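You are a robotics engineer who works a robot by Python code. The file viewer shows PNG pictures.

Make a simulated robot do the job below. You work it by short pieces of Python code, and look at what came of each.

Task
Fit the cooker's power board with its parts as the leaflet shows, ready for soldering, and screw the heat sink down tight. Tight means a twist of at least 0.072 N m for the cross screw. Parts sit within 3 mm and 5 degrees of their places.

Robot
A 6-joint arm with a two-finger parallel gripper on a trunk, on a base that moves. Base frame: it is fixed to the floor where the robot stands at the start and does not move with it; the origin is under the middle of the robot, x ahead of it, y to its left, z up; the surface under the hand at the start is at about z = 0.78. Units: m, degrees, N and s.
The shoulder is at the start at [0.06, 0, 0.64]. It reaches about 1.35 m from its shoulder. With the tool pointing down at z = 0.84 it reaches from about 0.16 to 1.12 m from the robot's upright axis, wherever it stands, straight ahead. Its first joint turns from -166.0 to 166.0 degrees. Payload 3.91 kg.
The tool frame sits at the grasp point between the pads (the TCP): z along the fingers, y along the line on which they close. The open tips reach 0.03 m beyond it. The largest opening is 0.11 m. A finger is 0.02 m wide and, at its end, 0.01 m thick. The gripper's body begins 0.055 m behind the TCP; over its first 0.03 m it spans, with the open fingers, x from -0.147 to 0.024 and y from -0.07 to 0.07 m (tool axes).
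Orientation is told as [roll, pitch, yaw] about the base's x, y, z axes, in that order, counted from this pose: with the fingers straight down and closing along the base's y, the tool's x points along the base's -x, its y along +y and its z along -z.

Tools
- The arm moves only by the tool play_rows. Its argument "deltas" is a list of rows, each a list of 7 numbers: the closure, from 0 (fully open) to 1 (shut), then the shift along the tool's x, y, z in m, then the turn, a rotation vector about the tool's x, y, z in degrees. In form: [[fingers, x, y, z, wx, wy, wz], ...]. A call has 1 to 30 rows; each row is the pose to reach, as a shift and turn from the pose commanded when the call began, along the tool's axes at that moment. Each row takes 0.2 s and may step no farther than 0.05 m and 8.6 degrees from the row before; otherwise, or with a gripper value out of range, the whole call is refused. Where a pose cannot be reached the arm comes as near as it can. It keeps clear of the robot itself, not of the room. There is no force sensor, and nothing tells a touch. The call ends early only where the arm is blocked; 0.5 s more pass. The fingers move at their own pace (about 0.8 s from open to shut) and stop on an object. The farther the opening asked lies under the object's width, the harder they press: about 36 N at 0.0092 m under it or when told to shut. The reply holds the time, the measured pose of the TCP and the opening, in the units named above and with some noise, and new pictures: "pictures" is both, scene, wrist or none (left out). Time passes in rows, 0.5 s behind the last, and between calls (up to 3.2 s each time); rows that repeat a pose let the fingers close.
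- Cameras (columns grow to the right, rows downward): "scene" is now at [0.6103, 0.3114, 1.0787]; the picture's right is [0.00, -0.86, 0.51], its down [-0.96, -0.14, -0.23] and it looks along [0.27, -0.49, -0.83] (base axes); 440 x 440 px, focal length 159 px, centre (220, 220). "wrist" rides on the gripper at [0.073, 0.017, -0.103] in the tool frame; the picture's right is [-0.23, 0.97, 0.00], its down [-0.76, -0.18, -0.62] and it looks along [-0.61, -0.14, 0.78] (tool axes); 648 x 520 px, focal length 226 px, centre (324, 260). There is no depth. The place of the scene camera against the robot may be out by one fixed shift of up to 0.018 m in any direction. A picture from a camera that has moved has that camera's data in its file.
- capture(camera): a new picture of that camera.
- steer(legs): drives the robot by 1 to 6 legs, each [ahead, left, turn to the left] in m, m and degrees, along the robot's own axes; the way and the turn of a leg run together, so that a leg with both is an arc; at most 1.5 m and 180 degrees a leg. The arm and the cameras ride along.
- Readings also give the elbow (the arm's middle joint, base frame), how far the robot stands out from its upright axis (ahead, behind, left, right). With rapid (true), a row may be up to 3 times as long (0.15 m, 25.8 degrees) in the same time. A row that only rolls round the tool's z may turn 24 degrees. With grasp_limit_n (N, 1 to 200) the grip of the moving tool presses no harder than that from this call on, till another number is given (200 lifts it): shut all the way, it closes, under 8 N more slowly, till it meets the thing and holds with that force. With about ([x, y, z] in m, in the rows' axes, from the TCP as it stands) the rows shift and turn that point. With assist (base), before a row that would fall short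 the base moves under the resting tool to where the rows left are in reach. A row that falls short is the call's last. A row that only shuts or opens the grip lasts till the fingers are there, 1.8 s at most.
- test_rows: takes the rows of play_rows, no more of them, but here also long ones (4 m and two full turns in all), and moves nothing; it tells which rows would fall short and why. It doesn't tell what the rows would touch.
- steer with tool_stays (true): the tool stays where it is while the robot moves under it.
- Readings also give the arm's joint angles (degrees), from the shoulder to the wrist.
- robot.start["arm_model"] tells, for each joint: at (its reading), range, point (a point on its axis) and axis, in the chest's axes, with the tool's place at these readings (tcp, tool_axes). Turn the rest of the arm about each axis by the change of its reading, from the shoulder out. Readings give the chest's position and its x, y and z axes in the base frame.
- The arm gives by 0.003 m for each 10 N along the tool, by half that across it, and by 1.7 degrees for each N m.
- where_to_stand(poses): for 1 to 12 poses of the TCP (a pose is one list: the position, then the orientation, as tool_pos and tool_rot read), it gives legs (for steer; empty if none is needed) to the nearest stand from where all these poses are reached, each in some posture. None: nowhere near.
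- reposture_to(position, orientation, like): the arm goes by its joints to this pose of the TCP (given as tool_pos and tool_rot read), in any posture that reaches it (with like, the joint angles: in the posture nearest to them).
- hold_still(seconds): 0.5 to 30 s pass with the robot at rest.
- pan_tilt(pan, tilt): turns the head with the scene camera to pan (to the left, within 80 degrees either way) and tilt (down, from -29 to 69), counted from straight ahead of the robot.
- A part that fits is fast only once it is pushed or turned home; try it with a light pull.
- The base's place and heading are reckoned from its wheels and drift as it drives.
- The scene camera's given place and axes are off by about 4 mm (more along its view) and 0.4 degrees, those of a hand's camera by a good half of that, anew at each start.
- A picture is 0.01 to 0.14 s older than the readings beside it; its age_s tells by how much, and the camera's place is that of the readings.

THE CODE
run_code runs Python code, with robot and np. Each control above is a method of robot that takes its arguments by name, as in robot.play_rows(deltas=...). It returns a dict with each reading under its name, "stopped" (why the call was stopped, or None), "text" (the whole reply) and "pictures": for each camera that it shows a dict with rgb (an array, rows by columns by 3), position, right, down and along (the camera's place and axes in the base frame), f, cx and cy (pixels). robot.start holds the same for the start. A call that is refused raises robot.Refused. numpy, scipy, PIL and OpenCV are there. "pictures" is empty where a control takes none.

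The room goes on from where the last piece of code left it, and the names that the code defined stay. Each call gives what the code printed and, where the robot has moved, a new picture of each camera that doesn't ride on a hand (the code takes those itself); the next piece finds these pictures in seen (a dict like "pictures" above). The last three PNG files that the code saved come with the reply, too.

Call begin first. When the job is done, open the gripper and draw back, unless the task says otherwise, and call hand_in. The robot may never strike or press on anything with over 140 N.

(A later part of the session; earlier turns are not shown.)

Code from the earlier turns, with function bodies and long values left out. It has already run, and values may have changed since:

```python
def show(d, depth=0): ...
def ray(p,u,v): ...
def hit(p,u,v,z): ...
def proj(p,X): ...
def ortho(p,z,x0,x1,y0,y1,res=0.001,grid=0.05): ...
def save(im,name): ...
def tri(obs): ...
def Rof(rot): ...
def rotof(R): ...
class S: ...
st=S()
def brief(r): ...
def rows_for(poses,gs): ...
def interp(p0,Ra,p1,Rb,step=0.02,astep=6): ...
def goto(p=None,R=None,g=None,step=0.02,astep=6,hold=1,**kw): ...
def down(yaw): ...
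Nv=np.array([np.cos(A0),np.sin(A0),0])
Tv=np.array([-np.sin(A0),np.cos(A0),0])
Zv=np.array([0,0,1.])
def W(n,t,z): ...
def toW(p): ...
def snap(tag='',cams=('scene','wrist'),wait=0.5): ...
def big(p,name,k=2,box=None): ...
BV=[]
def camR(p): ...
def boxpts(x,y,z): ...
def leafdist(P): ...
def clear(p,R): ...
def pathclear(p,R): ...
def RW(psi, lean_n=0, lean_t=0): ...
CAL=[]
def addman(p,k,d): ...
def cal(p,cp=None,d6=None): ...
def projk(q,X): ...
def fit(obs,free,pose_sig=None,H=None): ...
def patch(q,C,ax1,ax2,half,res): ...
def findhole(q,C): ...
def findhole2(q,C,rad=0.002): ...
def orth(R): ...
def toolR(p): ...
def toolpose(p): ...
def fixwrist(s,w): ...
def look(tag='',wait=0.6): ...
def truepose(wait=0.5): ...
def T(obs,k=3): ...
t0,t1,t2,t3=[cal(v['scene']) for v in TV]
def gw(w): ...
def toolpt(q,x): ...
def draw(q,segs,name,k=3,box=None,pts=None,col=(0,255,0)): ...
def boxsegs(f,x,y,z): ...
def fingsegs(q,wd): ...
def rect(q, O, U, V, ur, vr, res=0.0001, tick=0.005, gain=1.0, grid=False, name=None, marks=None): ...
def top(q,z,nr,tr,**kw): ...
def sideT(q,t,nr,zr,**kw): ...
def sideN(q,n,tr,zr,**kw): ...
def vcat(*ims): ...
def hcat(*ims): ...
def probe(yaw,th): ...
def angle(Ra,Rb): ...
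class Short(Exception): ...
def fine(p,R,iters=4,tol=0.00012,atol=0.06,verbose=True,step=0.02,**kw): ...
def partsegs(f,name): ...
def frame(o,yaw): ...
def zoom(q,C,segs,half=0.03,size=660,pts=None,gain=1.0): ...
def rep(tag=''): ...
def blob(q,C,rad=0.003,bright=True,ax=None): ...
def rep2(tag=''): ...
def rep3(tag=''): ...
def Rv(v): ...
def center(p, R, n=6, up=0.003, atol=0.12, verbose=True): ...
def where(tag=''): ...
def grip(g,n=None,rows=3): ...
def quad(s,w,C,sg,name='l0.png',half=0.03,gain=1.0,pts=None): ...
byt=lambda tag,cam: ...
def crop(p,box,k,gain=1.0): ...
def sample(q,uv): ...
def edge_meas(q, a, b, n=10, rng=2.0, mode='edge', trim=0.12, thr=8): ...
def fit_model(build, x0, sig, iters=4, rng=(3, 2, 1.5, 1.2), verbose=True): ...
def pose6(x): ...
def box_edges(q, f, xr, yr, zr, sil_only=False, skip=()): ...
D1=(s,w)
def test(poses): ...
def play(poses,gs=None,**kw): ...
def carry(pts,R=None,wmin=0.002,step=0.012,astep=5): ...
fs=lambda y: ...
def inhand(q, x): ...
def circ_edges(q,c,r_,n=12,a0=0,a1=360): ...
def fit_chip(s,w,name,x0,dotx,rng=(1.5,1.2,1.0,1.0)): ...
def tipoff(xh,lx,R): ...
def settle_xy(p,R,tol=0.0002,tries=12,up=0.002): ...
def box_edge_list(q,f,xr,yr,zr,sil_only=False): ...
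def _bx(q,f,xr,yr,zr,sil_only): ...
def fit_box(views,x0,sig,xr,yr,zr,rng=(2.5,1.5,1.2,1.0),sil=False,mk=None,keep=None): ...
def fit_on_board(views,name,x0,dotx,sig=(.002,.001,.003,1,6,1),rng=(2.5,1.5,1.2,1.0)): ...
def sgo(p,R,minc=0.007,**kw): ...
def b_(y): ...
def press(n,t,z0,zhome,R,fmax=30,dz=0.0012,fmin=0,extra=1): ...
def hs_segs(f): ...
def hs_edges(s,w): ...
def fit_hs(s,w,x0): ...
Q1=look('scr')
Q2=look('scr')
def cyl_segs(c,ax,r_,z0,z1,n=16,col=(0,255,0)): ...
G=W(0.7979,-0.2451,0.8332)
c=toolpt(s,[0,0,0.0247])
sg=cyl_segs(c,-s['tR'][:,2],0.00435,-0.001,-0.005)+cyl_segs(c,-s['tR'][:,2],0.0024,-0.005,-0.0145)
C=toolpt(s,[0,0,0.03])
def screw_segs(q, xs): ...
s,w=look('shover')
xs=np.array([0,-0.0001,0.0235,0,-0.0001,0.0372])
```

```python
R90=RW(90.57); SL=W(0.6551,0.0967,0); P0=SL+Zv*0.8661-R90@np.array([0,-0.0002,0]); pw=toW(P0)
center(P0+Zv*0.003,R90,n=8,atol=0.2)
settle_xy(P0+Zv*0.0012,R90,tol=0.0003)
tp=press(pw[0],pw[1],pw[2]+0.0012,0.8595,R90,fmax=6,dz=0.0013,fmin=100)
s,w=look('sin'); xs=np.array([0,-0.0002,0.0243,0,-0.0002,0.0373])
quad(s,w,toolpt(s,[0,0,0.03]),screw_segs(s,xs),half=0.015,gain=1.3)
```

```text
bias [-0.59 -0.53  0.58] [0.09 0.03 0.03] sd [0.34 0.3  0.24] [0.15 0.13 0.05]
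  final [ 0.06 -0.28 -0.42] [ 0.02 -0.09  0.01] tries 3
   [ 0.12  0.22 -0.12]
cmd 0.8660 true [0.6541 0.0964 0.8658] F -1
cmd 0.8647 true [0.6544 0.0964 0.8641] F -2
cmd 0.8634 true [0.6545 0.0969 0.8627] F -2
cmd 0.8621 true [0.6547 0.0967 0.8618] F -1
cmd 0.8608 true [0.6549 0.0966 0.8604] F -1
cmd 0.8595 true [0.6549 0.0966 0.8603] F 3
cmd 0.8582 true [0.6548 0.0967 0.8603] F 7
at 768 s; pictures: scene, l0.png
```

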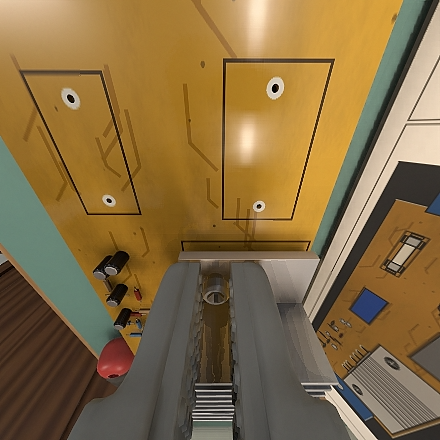

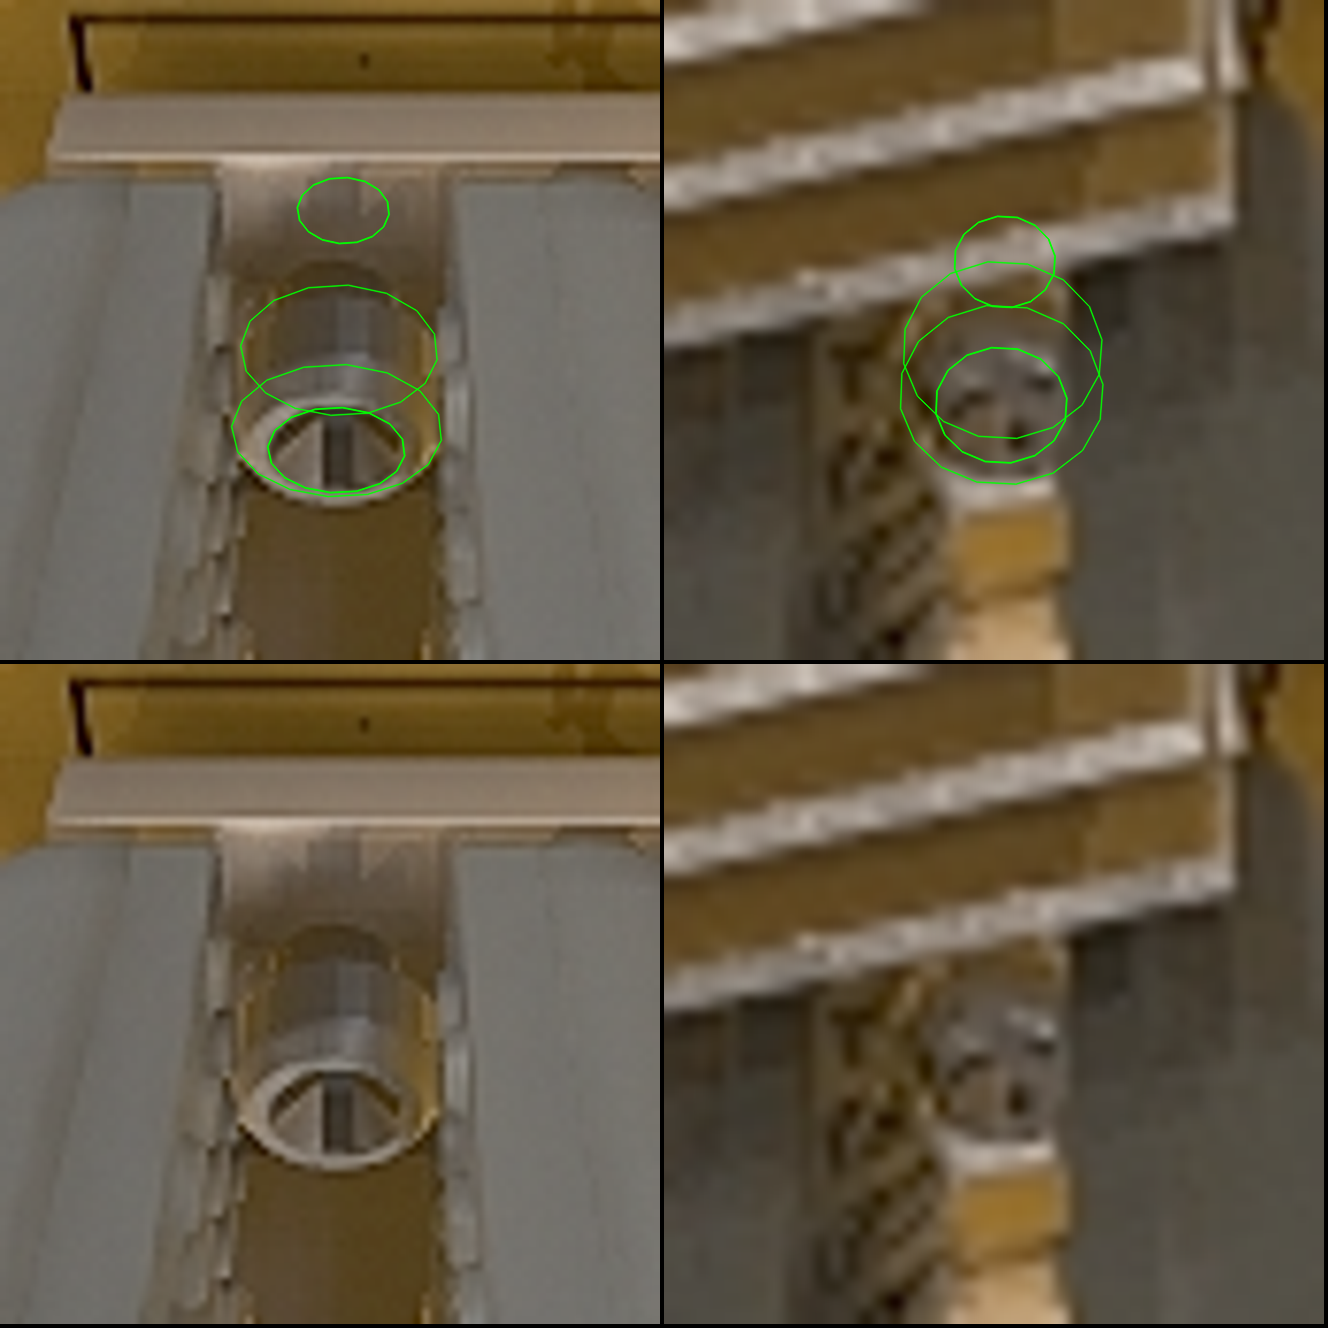

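```python
play([(W(pw[0],pw[1],0.8598),R90)]*2)
grip(gw(0.016),rows=4); goto(st.p+Zv*0.012,step=0.003); grip(gw(0.03),rows=3)
s,w=look('s1rel'); c=W(0.6551,0.0967,0.836)
sg=cyl_segs(c,Zv,0.00435,-0.0008,-0.0042)+cyl_segs(c,Zv,0.0028,0,0)
im=hcat(zoom(s,c,sg,0.015,gain=1.2),zoom(s,c,[],0.015,gain=1.2))
goto(W(pw[0],pw[1],0.905))
sgo(W(0.635,-0.08,0.905),R90,step=0.03); sgo(W(0.70,-0.24,0.895),RW(0),step=0.03,astep=8,g=gw(0.018)); sgo(W(0.8259,-0.2451,0.87),RW(0))
center(W(0.8259,-0.2451,0.846),RW(0),n=4,atol=0.3)
G=W(0.8259,-0.2451,0.8332); goto(G+Zv*0.002,step=0.003)
settle_xy(G,st.R,tol=0.0003); where()
grip(1.0,18,rows=6)
goto(G+Zv*0.012,step=0.0015); goto(G+Zv*0.03,step=0.004)
s,w=look('sup'); print(s['width']); xs=np.array([0,-0.0002,0.0246,0,-0.0002,0.0376]); C=toolpt(s,[0,0,0.03])
save(vcat(im,hcat(zoom(s,C,screw_segs(s,xs),0.015,gain=1.3),zoom(w,C,screw_segs(s,xs),0.015,gain=1.3))),'l0.png')
```

```text
width 0.0163 None
width 0.0303 None
  bias [-0.08  0.85 -0.22] [ 0.27 -0.03  0.07] sd [0.21 0.29 0.2 ] [0.03 0.15 0.07]
  final [ 0.29  0.8  -0.18] [-0.22  0.03 -0.03] tries 1
   [ 0.57  0.06 -0.28]   [ 0.28 -0.16  0.02]   [ 0.88  0.38 -0.07]   [ 0.25  0.07 -0.08]
 true [ 0.8262 -0.245   0.8331] err [ 0.25  0.07 -0.08] rot [-0.22  0.03 -0.03] w 0.0182
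width 0.0082 None
0.0082
at 803 s; pictures: scene, l0.png
```

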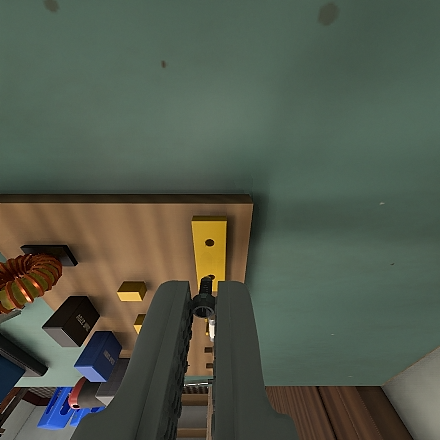

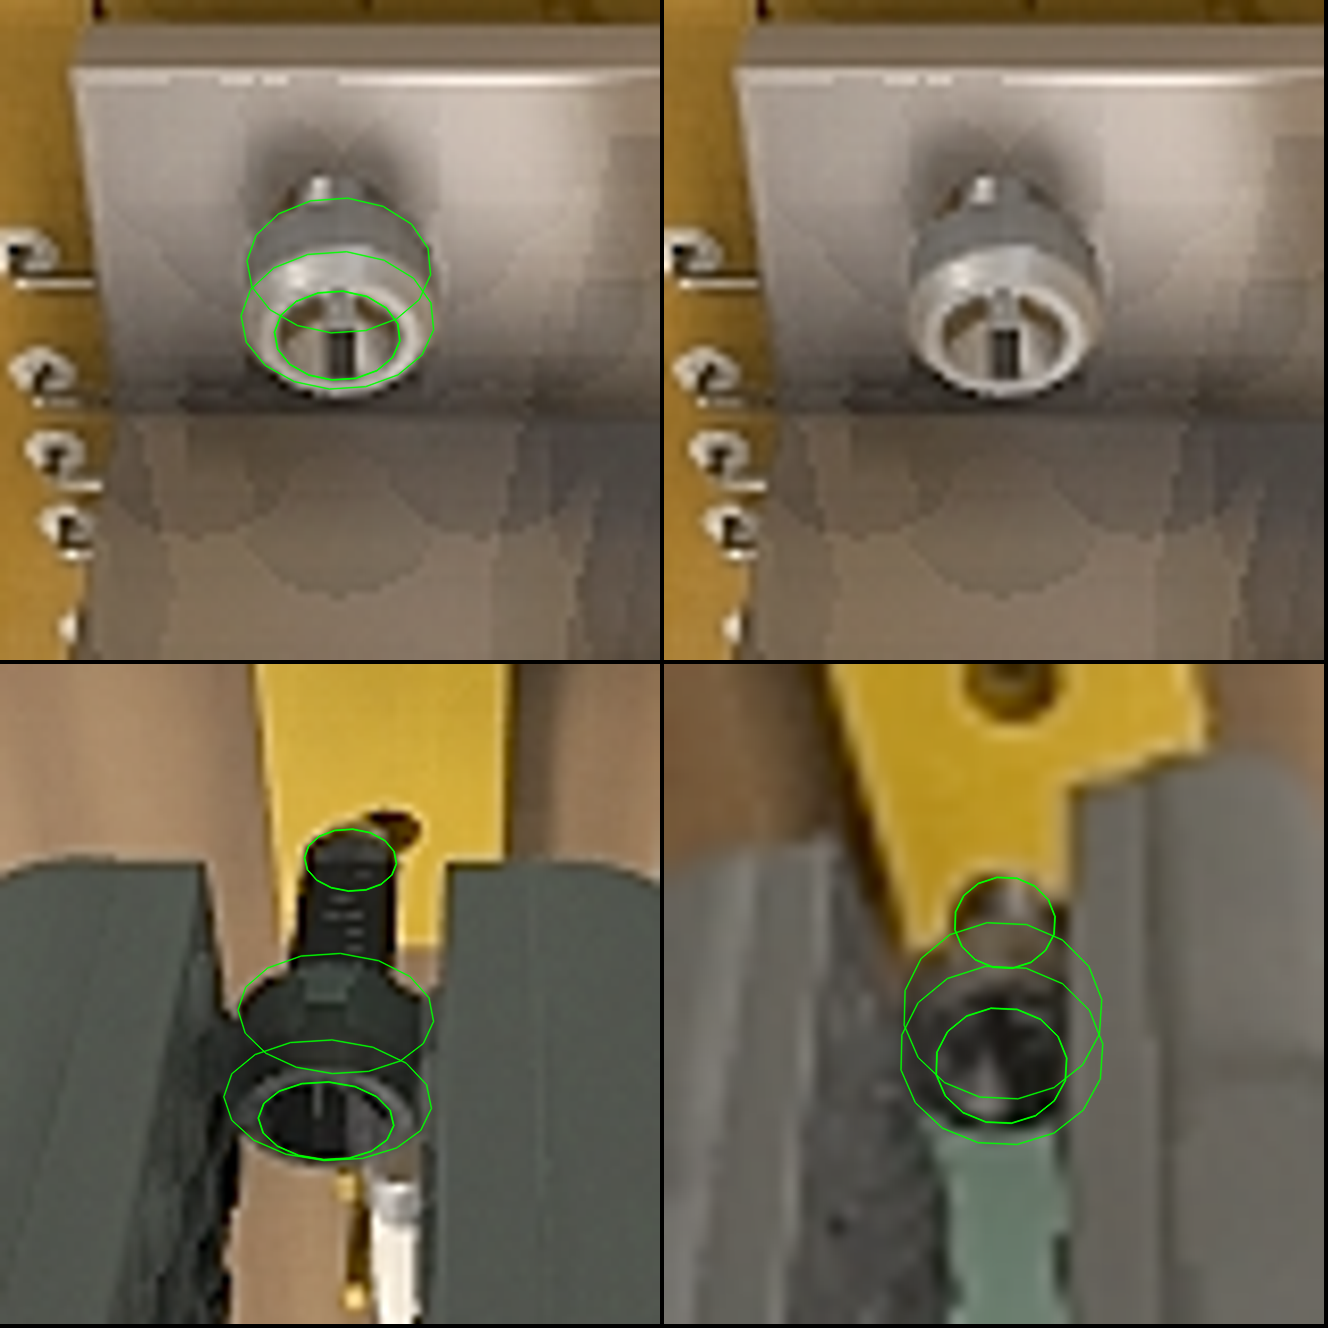

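```python
qa=cal(CAL[6]['scene']); qb=cal(BV[0]['scene']); qc=D1[0]; qd=cal(byt('hshole','scene'))
ims=[]
for z in (0.824,0.828):
    ims.append(hcat(*[top(q,z,(0.605,0.69),(-0.02,0.025),res=0.00014) for q in (qa,qb,qc,qd)]))
save(vcat(*ims),'l0.png')
```

```text
at 803 s; pictures: l0.png
```

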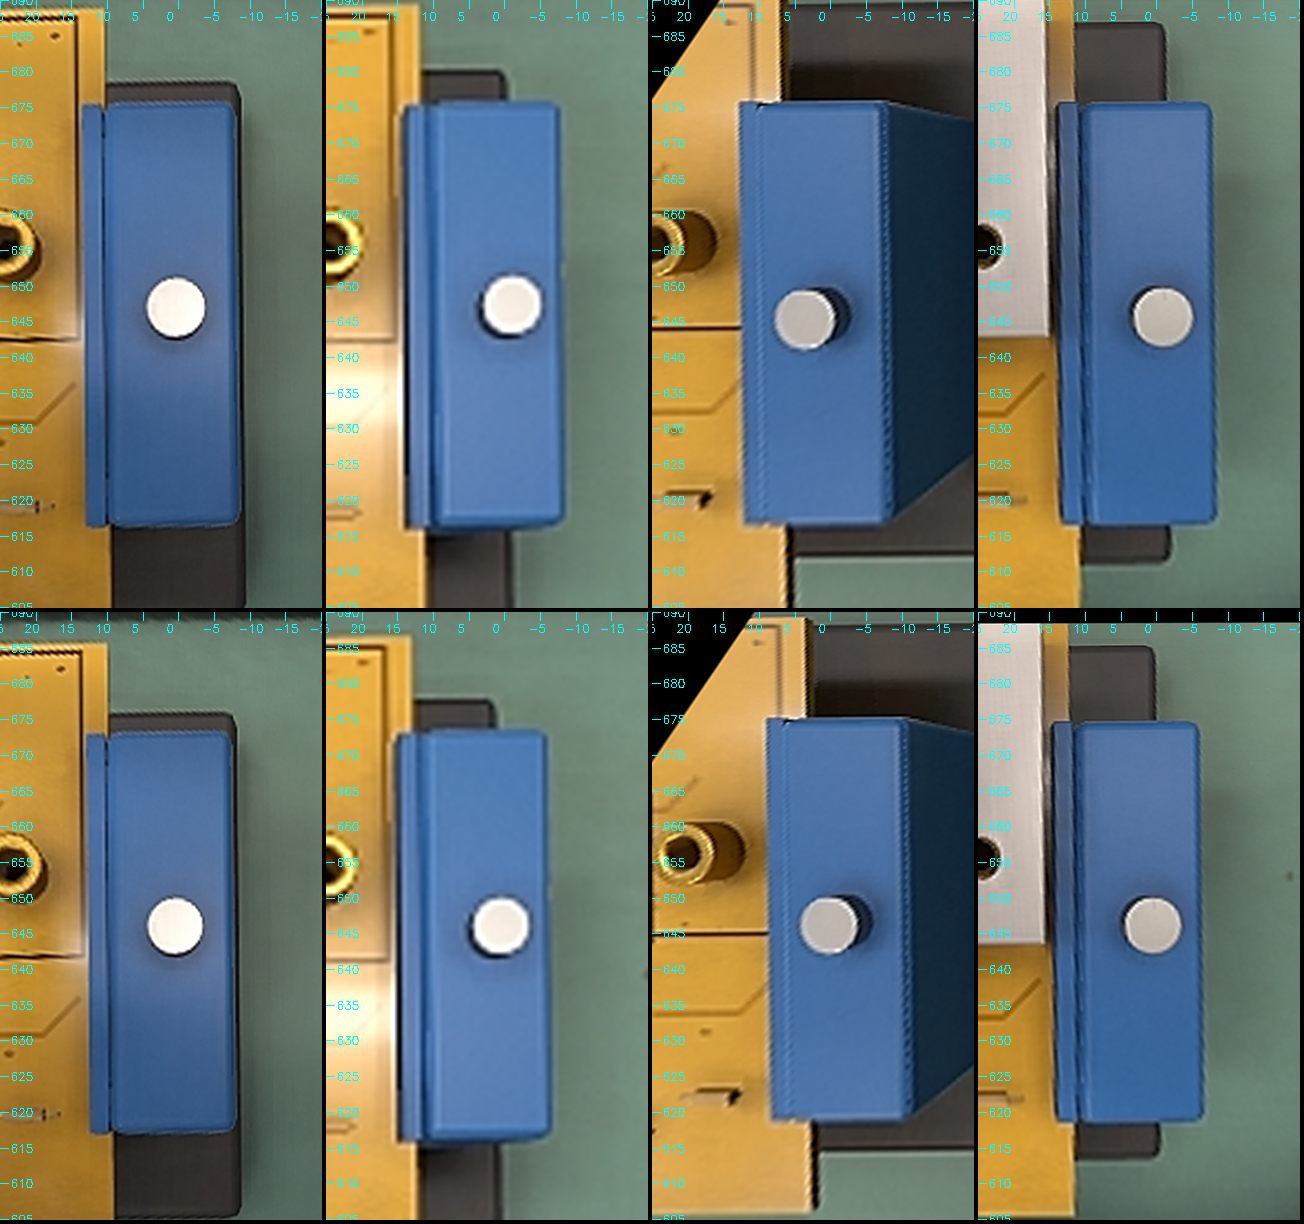

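```python
Rm90=RW(-89.43)
carry([W(0.78,-0.245,0.885),W(0.68,-0.23,0.885),(W(0.65,-0.19,0.885),RW(-45)),(W(0.64,-0.08,0.89),Rm90),W(0.6557,0.0,0.895),W(0.6557,0.0247,0.895),W(0.6557,0.0247,0.876)],Rm90,wmin=0.004)
s,w=look('shover'); xs=np.array([0.0002,-0.0002,0.0247,0.0002,-0.0002,0.0377])
quad(s,w,toolpt(s,[0,0,0.033]),screw_segs(s,xs),half=0.015,gain=1.3,name='l1.png')
SR=W(0.6557,0.0247,0); P0=SR+Zv*0.8665-Rm90@np.array([0.0002,-0.0002,0]); pw=toW(P0)
center(P0+Zv*0.003,Rm90,n=8,atol=0.2)
settle_xy(P0+Zv*0.0012,Rm90,tol=0.0003)
tp=press(pw[0],pw[1],pw[2]+0.0012,0.8595,Rm90,fmax=5,dz=0.0013,fmin=100)
s,w=look('sin')
quad(s,w,toolpt(s,[0,0,0.03]),screw_segs(s,xs),half=0.015,gain=1.3)
```

```text
at [ 0.781 -0.244  0.885] w 0.0082
 at [ 0.681 -0.229  0.885] w 0.0082
 at [ 0.651 -0.189  0.885] w 0.0082
 at [ 0.64  -0.079  0.89 ] w 0.0082
 at [0.656 0.001 0.893] w 0.0082
 at [0.657 0.024 0.893] w 0.0082
 at [0.656 0.024 0.876] w 0.0082
  bias [ 0.55 -0.11 -1.21] [-0.3   0.01 -0.03] sd [0.19 0.2  0.25] [0.09 0.13 0.09]
  final [-0.2  -0.06  0.27] [ 0.08 -0.03 -0.07] tries 1
   [-0.04  0.41  0.07]   [0.05 0.06 0.47]
cmd 0.8664 true [0.6561 0.0244 0.8664] F -0
cmd 0.8651 true [0.6561 0.0248 0.8651] F -0
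cmd 0.8638 true [0.6561 0.0242 0.8637] F -0
cmd 0.8625 true [0.6562 0.0246 0.8623] F -1
cmd 0.8612 true [0.6561 0.0242 0.8609] F -1
cmd 0.8599 true [0.6561 0.0242 0.861 ] F 4
cmd 0.8586 true [0.6561 0.0242 0.8609] F 8
at 845 s; pictures: scene, l1.png, l0.png
```

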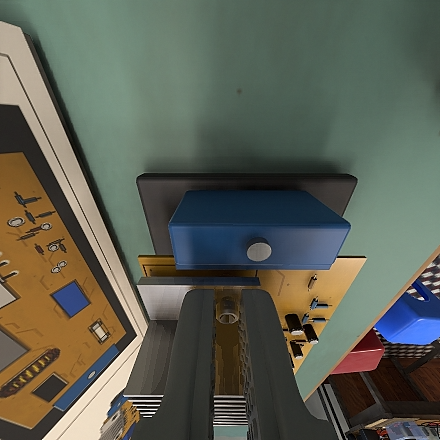

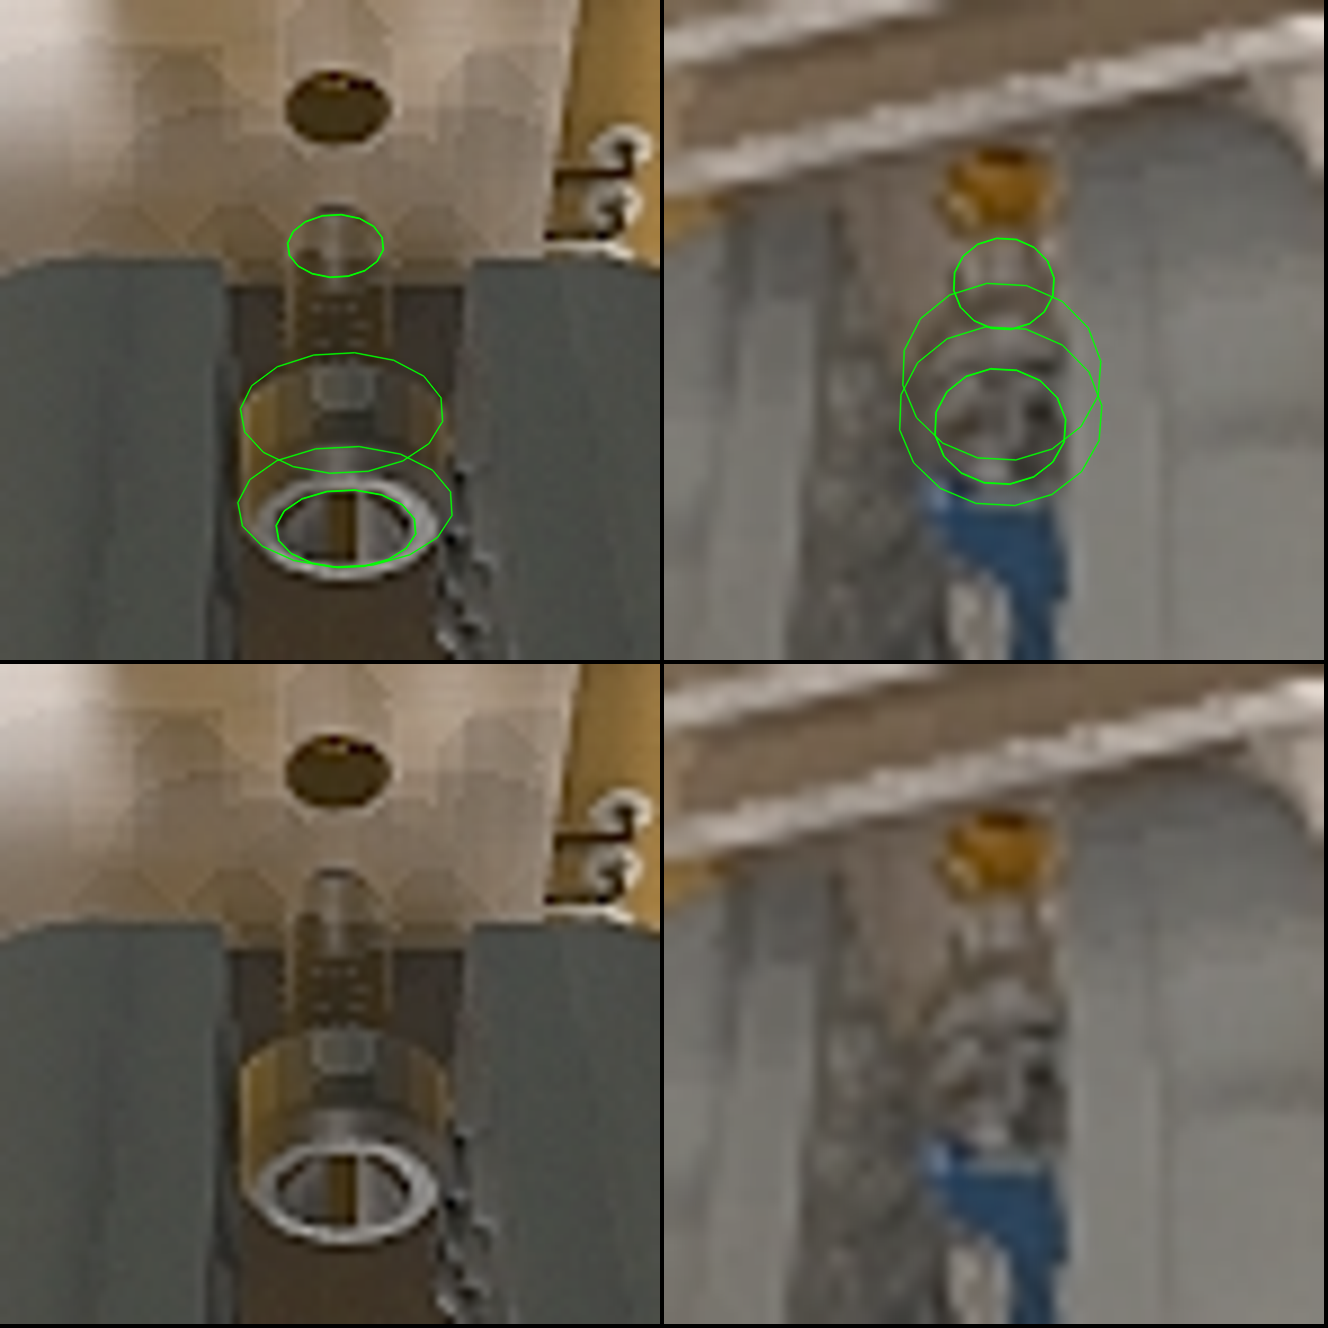

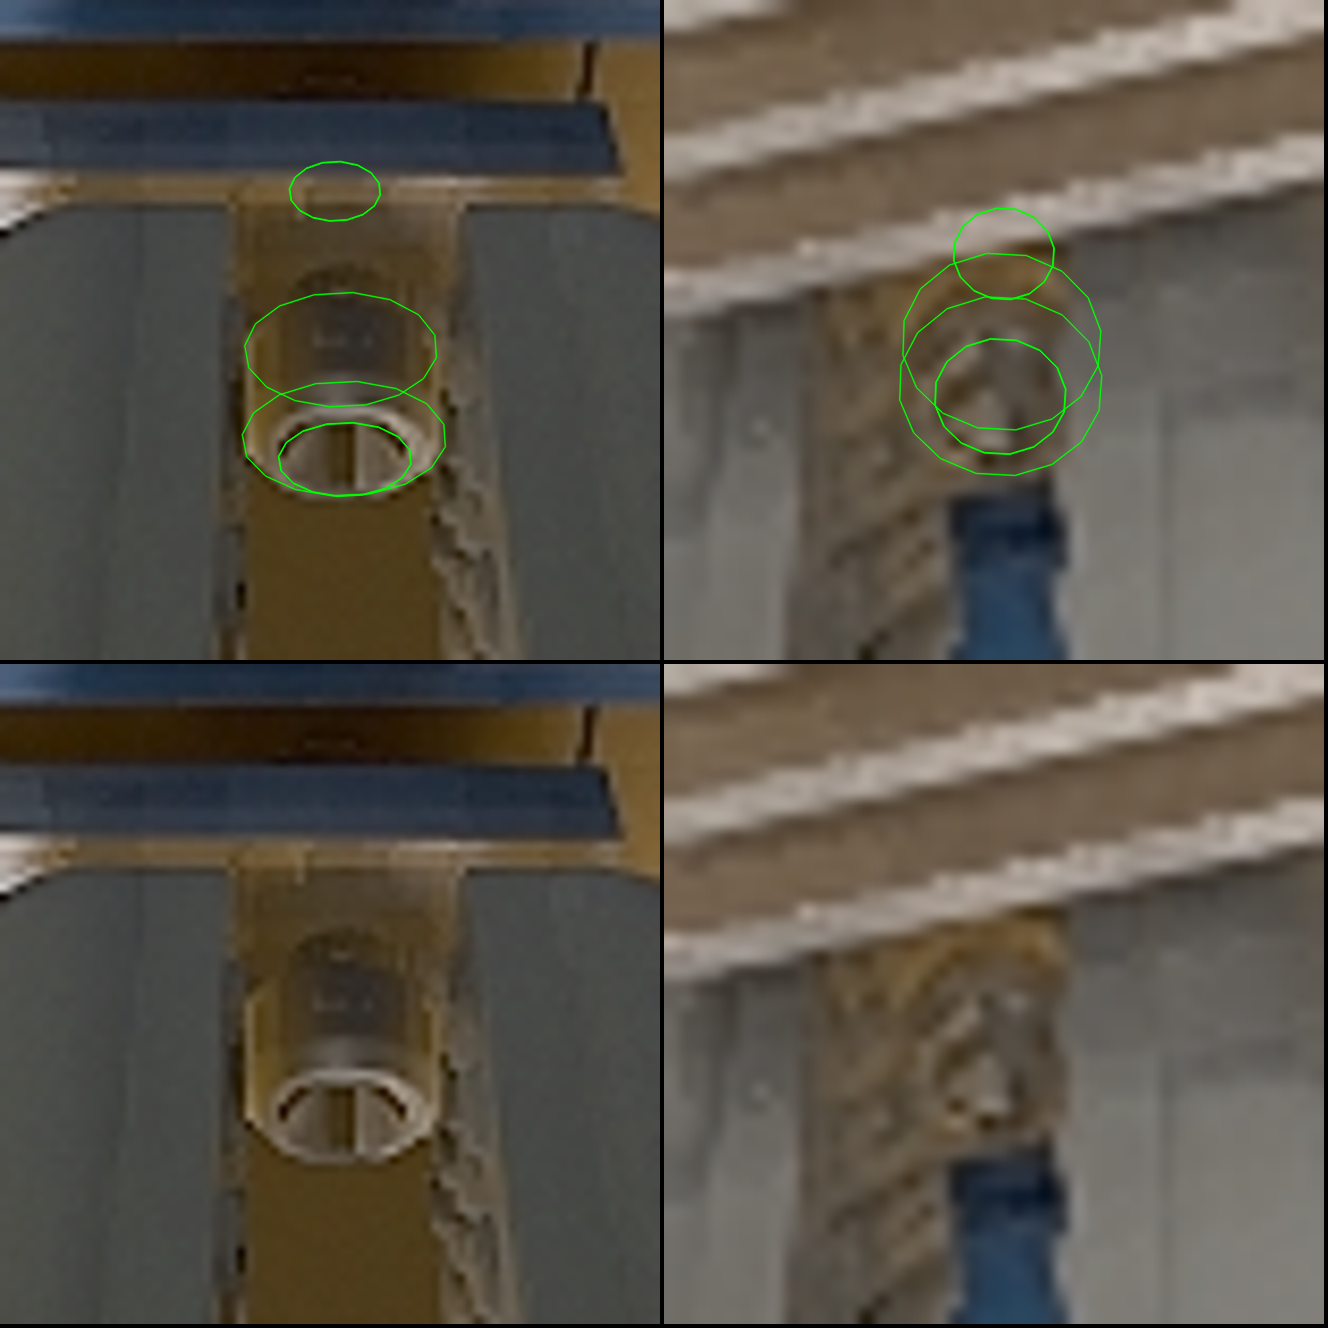

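```python
play([(W(pw[0],pw[1],0.8604),Rm90)]*2)
grip(gw(0.016),rows=4); goto(st.p+Zv*0.045,step=0.004); grip(0.0,rows=3)
sgo(W(0.61,0.03,0.905),RW(0),astep=8)
SC=[W(0.6552,0.0966,0.836),W(0.6559,0.0245,0.836)]
ims=[]
for b in SC[::-1]:
    bw=toW(b); sgo(W(bw[0]-0.054,bw[1]+0.006,0.888),RW(0)); s,w=look('sctop'); print(toW(s['position']))
    ims.append(top(s,0.836,(bw[0]-.008,bw[0]+.008),(bw[1]-.008,bw[1]+.008),res=0.00003,marks=[(bw[1],bw[0],0.0028)]))
save(hcat(*ims[::-1]),'l0.png')
sgo(W(0.55,0.0,0.90),RW(0))
DV=[]
for q in ((0.505,-0.10,0.87),(0.505,-0.22,0.85),(0.555,-0.235,0.835)):
    sgo(W(*q),RW(0)); DV.append(look('drv'))
save(vcat(top(DV[0][0],0.797,(0.53,0.58),(-0.26,-0.04),res=0.00017),top(DV[1][0],0.786,(0.545,0.565),(-0.26,-0.21),res=0.00004)),'l1.png')
big(DV[2][0],'l2.png',3)
```

```text
width 0.016 None
width 0.1098 None
[0.6563 0.024  0.8951]
[0.6559 0.0966 0.8946]
at 866 s; pictures: scene, l0.png, l1.png, l2.png
```

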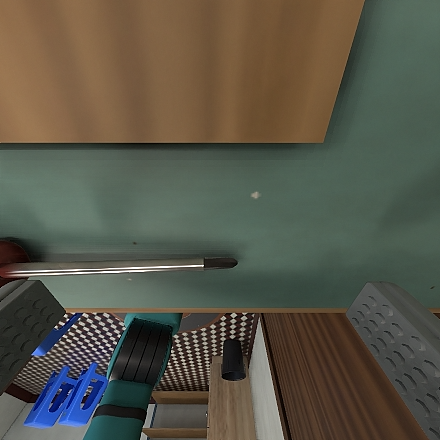

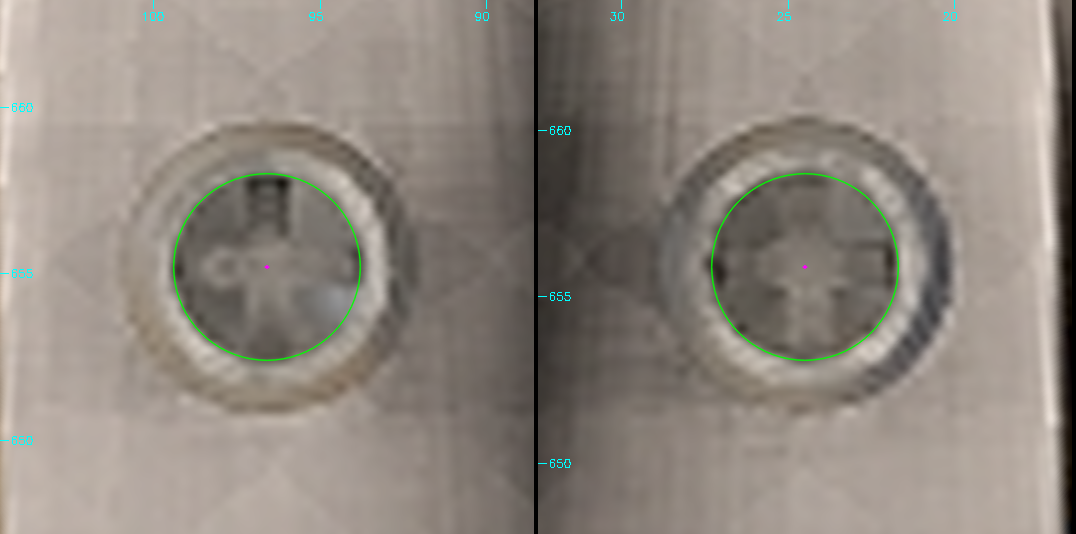

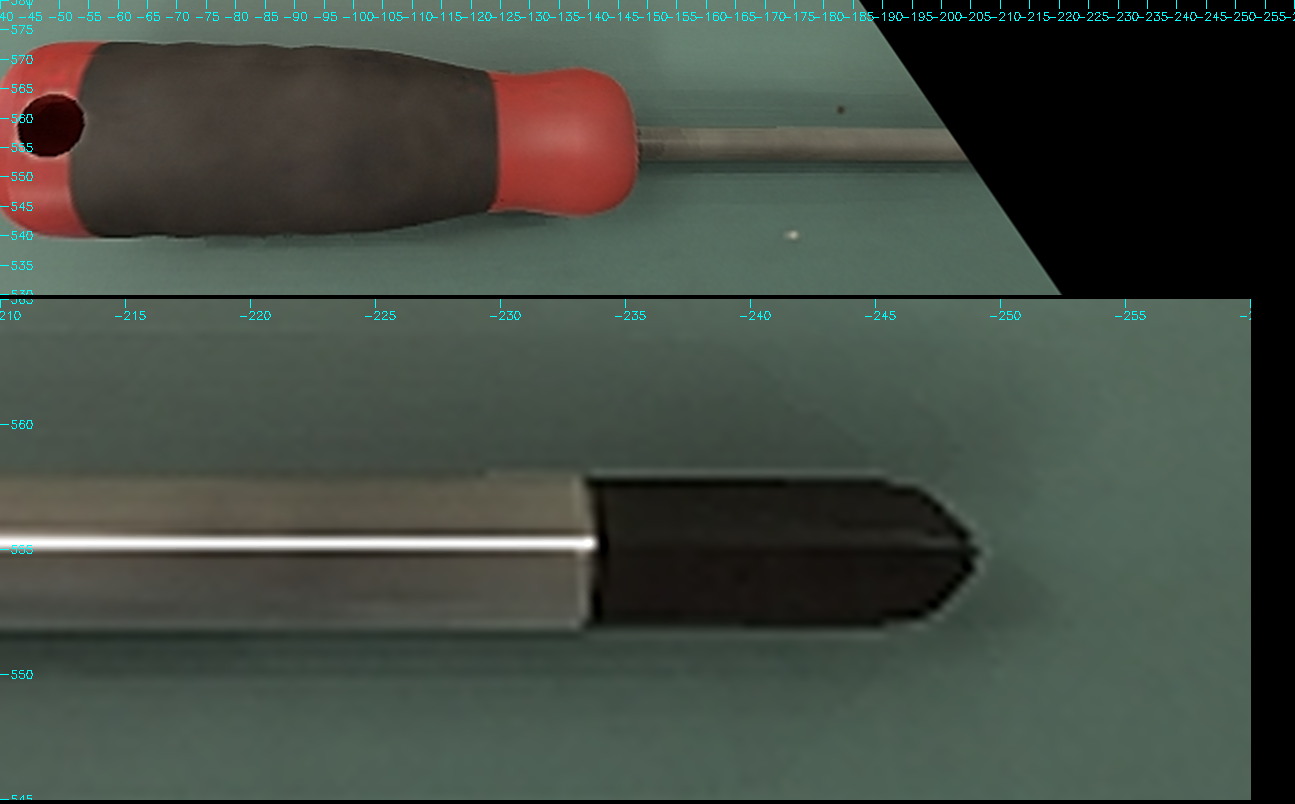

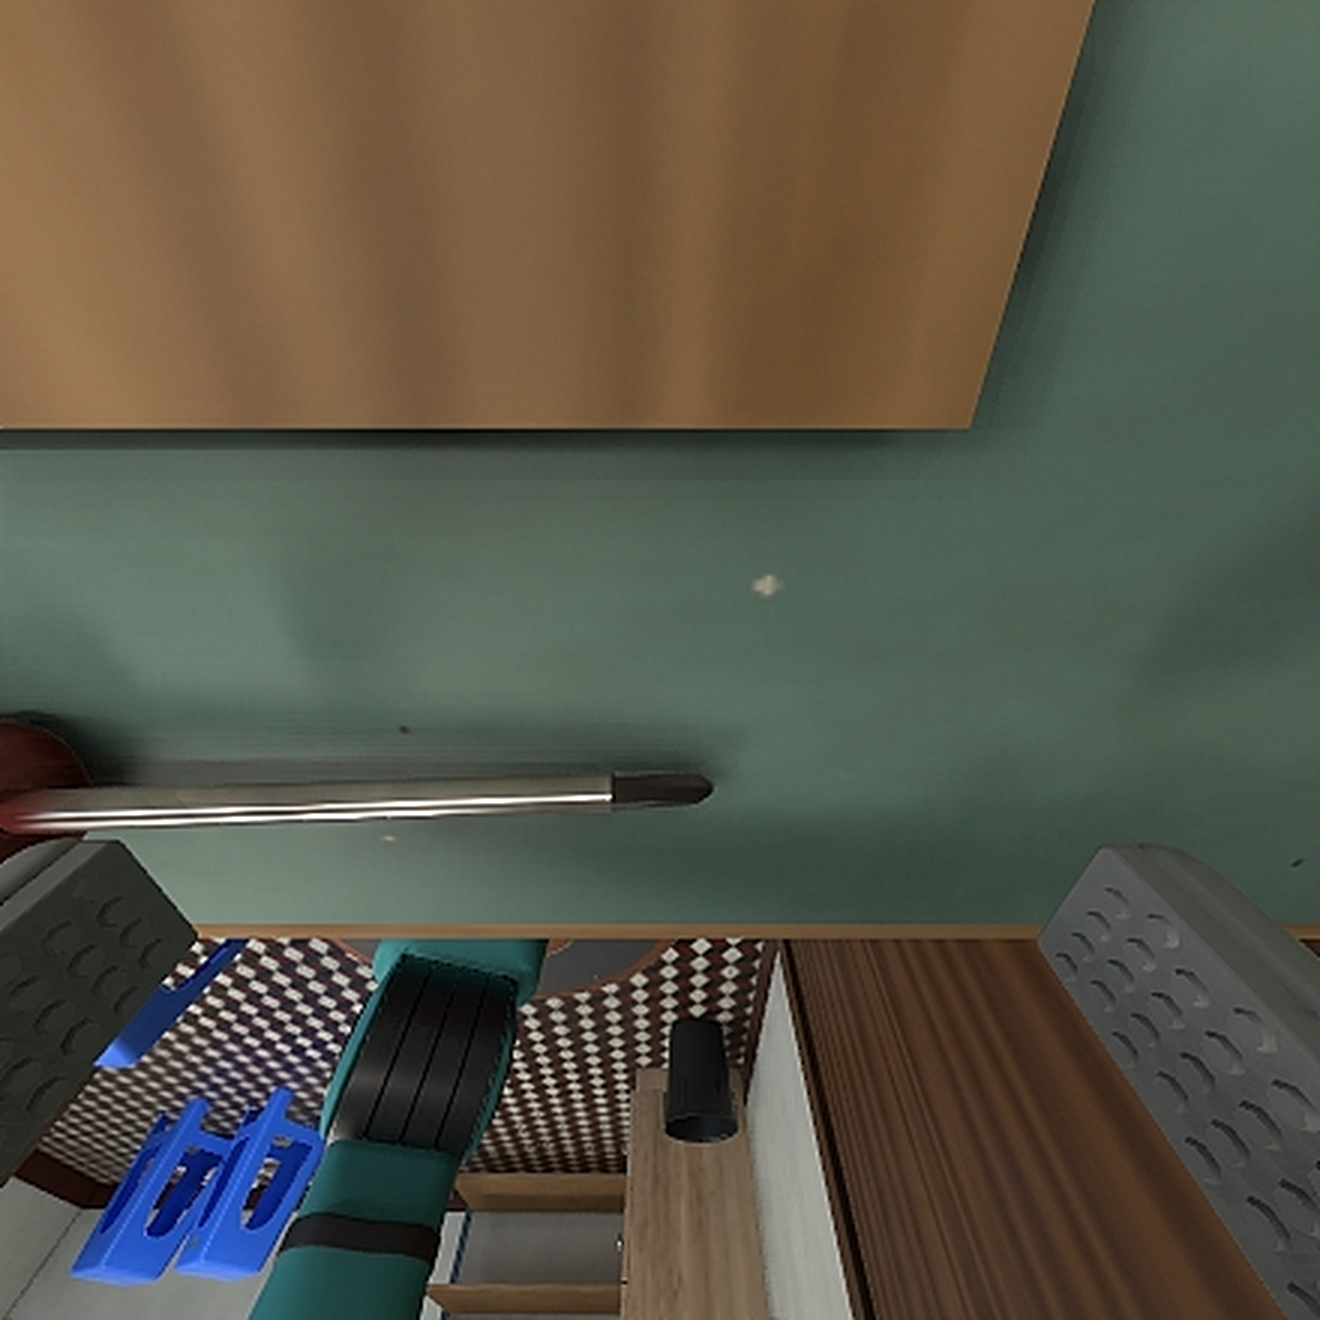

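```python
sgo(W(0.555,-0.20,0.88),RW(0))
sgo(W(0.556,-0.095,0.87),RW(-90),astep=8,g=gw(0.052))
center(W(0.5562,-0.095,0.85),RW(-90),n=4,atol=0.3)
DH=look('drvhome')
goto(W(0.5562,-0.095,0.813),step=0.005); tp0,tR0=where(); DRV_HOME=(tp0.copy(),tR0.copy())
grip(1.0,30,rows=6)
s,w=look('drvgrip'); im=crop(s,(0,0,440,440),1.5)
goto(W(0.5562,-0.095,0.83),step=0.003); robot.hold_still(seconds=2)
s,w=look('drvup'); print(s['width'])
save(hcat(im,crop(s,(0,0,440,440),1.5)),'l0.png'); big(w,'l1.png',1.5)
```

```text
bias [ 0.09  0.1  -0.79] [-0.05 -0.14  0.06] sd [0.19 0.3  0.11] [0.05 0.13 0.02]
  final [ 0.03  0.83 -0.05] [-0.05 -0.04  0.1 ] tries 1
 true [ 0.5563 -0.0947  0.8132] err [0.05 0.29 0.15] rot [-0.06 -0.04  0.11] w 0.052
width 0.0326 None
0.0326
at 888 s; pictures: scene, l0.png, l1.png
```

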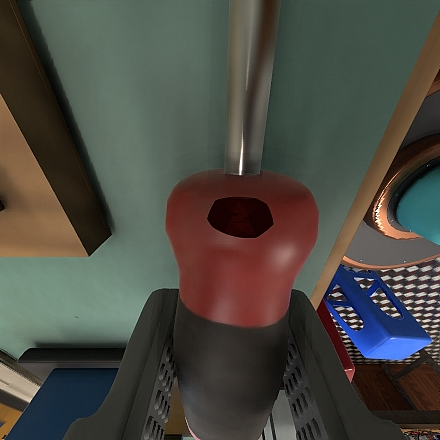

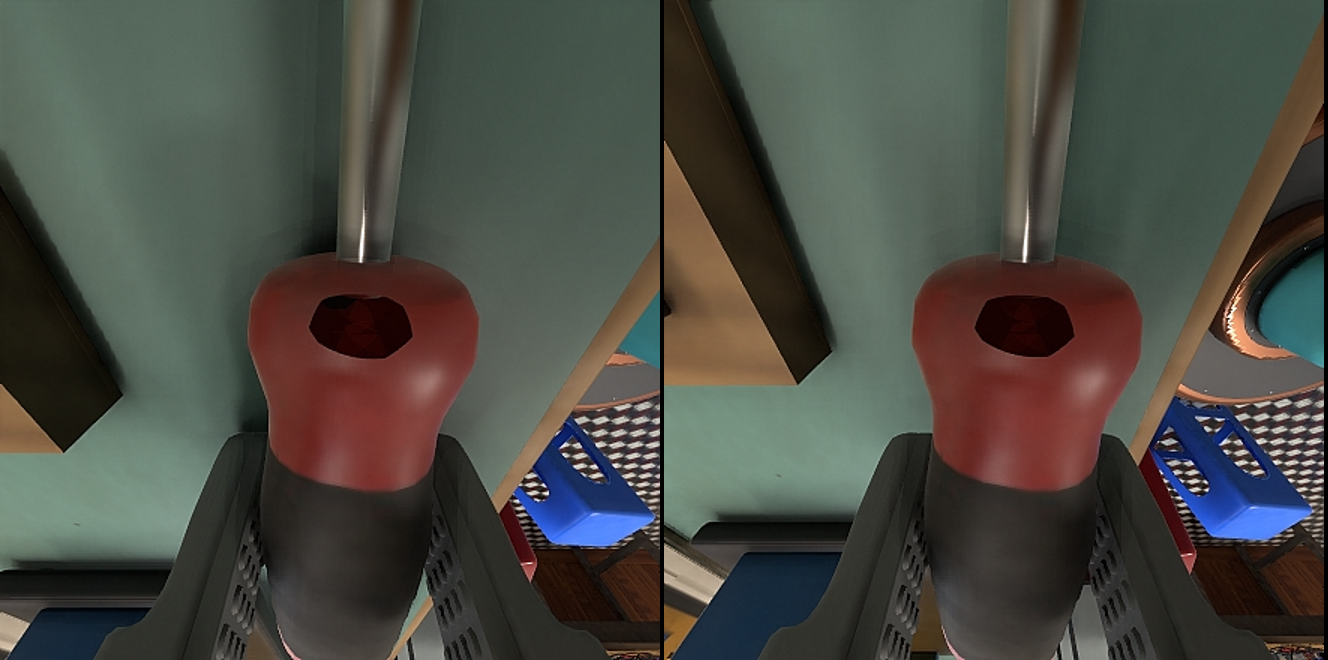

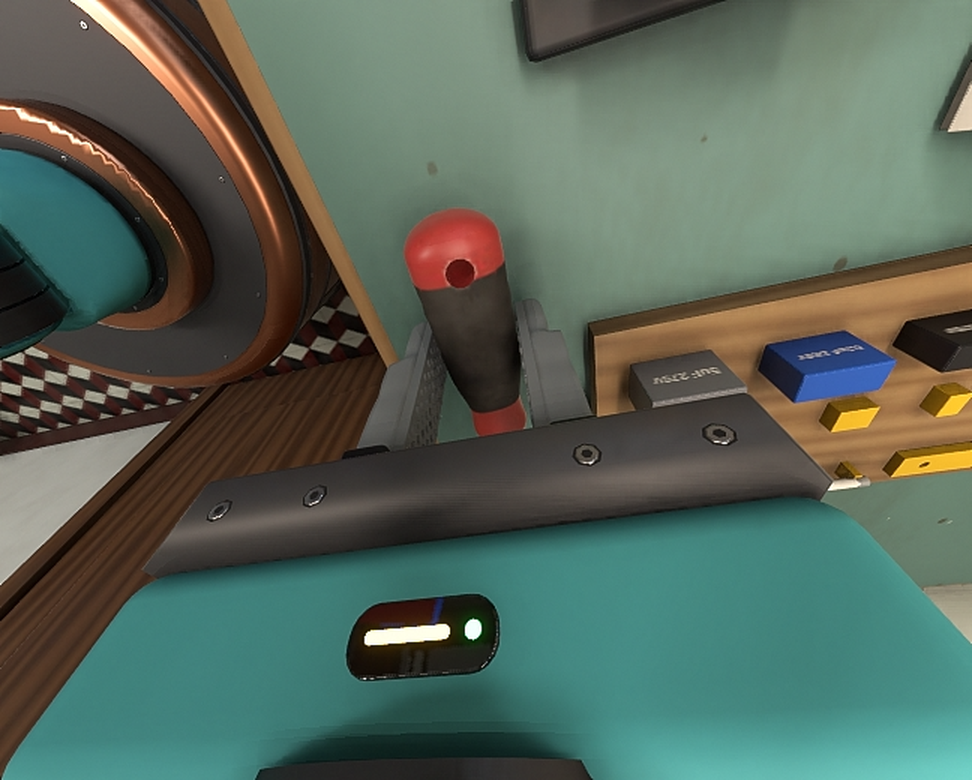

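```python
carry([W(0.5562,-0.095,0.86),W(0.56,0.10,0.865),W(0.563,0.30,0.87),W(0.563,0.44,0.88)],RW(-90),wmin=0.025,step=0.015)
carry([(W(0.563,0.44,0.88),RW(0)),(W(0.563,0.44,0.83),RW(0))],wmin=0.025)
center(W(0.563,0.44,0.822),RW(0),n=4,atol=0.3)
goto(W(0.563,0.44,0.8128),step=0.002); where()
grip(gw(0.046),rows=5); robot.hold_still(seconds=1)
goto(W(0.563,0.44,0.87),step=0.006)
sgo(W(0.57,0.44,0.93),RW(0)); robot.hold_still(seconds=2); E1=look('drvlay')
sgo(W(0.53,0.44,0.89),RW(0,-50),astep=8); E2=look('drvlay')
save(hcat(top(E1[0],0.796,(0.49,0.73),(0.41,0.47),res=0.0002,tick=0.01),top(E2[0],0.796,(0.49,0.73),(0.41,0.47),res=0.0002,tick=0.01),top(E1[0],0.7855,(0.49,0.73),(0.41,0.47),res=0.0002,tick=0.01),top(E2[0],0.7855,(0.49,0.73),(0.41,0.47),res=0.0002,tick=0.01)),'l0.png')
```

```text
at [ 0.556 -0.096  0.86 ] w 0.0326
 at [0.56  0.101 0.865] w 0.0326
 at [0.563 0.3   0.87 ] w 0.0326
 at [0.562 0.438 0.88 ] w 0.0326
 at [0.564 0.44  0.881] w 0.0326
 at [0.563 0.44  0.831] w 0.0326
  bias [-0.15 -0.21  1.14] [-0.03 -0.01 -0.1 ] sd [0.09 0.23 0.24] [0.1  0.11 0.05]
  final [ 0.08 -0.11 -0.08] [0.15 0.13 0.17] tries 2
 true [0.563  0.44   0.8134] err [-0.04  0.01  0.63] rot [0.19 0.03 0.23] w 0.0326
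width 0.0465 None
at 927 s; pictures: scene, l0.png
```

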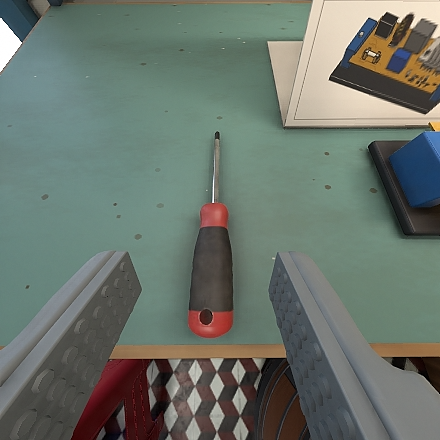

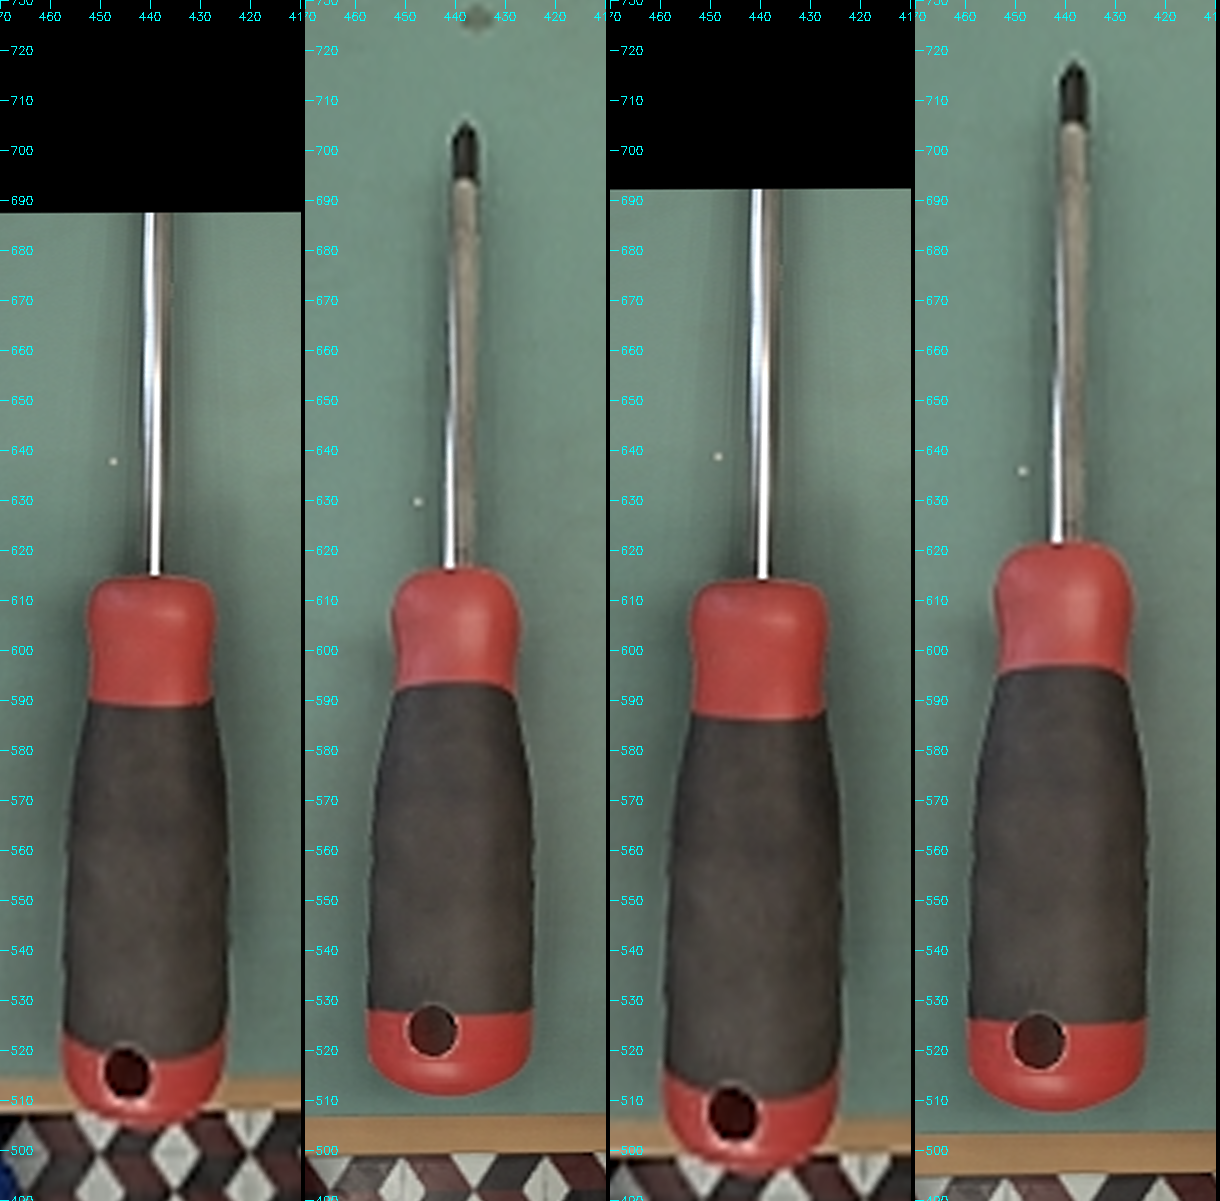

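```python
print('shaft base',T([(t0,478,686),(t1,434,991),(t2,434,1300)]),'tip',T([(t0,855,688),(t1,820,981),(t2,819,1272)]))
print('bit start',T([(t0,801,687),(t1,763,982),(t2,762,1273)]))
tipD=W(0.718,0.4383,0.7853); baseD=W(0.616,0.4398,0.7915)
r=None
```

```text
shaft base (array([ 0.5558, -0.1474,  0.7921]), 0.8) tip (array([ 0.5548, -0.2492,  0.7853]), 0.2)
bit start (array([ 0.555 , -0.2338,  0.7861]), 0.4)
at 927 s; pictures: none, as the robot has not moved
```

```python
def Raxis(zd):
    zd=zd/np.linalg.norm(zd); y=np.cross(Zv,zd); y/=np.linalg.norm(y); return np.stack([np.cross(y,zd),y,zd],1)
sl=np.radians(3.4); yw=np.radians(-0.78)
axD=(Nv*np.cos(yw)+Tv*np.sin(yw))*np.cos(sl)-Zv*np.sin(sl); RD=Raxis(axD); GD=tipD-axD*0.177; print(toW(GD),rotof(RD),angle(RD,RW(0,-90)))
print(test([(GD+Zv*0.05,RD),(GD,RD)]))
grip(gw(0.05),rows=3)
sgo(GD+Zv*0.06,RD,astep=6)
center(GD+Zv*0.034,RD,n=4,atol=0.2)
goto(GD,step=0.004); where()
s,w=look('drvco')
draw(s,[(toolpt(s,[0,0,-0.02]),toolpt(s,[0,0,0.177]))],'l0.png',3,pts=[tipD])
```

```text
[0.5413 0.4407 0.7958] [ -0.   -86.6   18.22] 3.4882977876231878
every row is in reach
width 0.0494 None
  bias [-0.06  0.21 -0.04] [0.14 0.18 0.11] sd [0.09 0.13 0.2 ] [0.09 0.09 0.08]
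  final [ 0.26 -0.38 -0.39] [-0.05 -0.11 -0.05] tries 1
 true [0.5414 0.4406 0.7963] err [ 0.05 -0.1   0.51] rot [-0.05 -0.11 -0.06] w 0.0494
at 942 s; pictures: scene, l0.png
```

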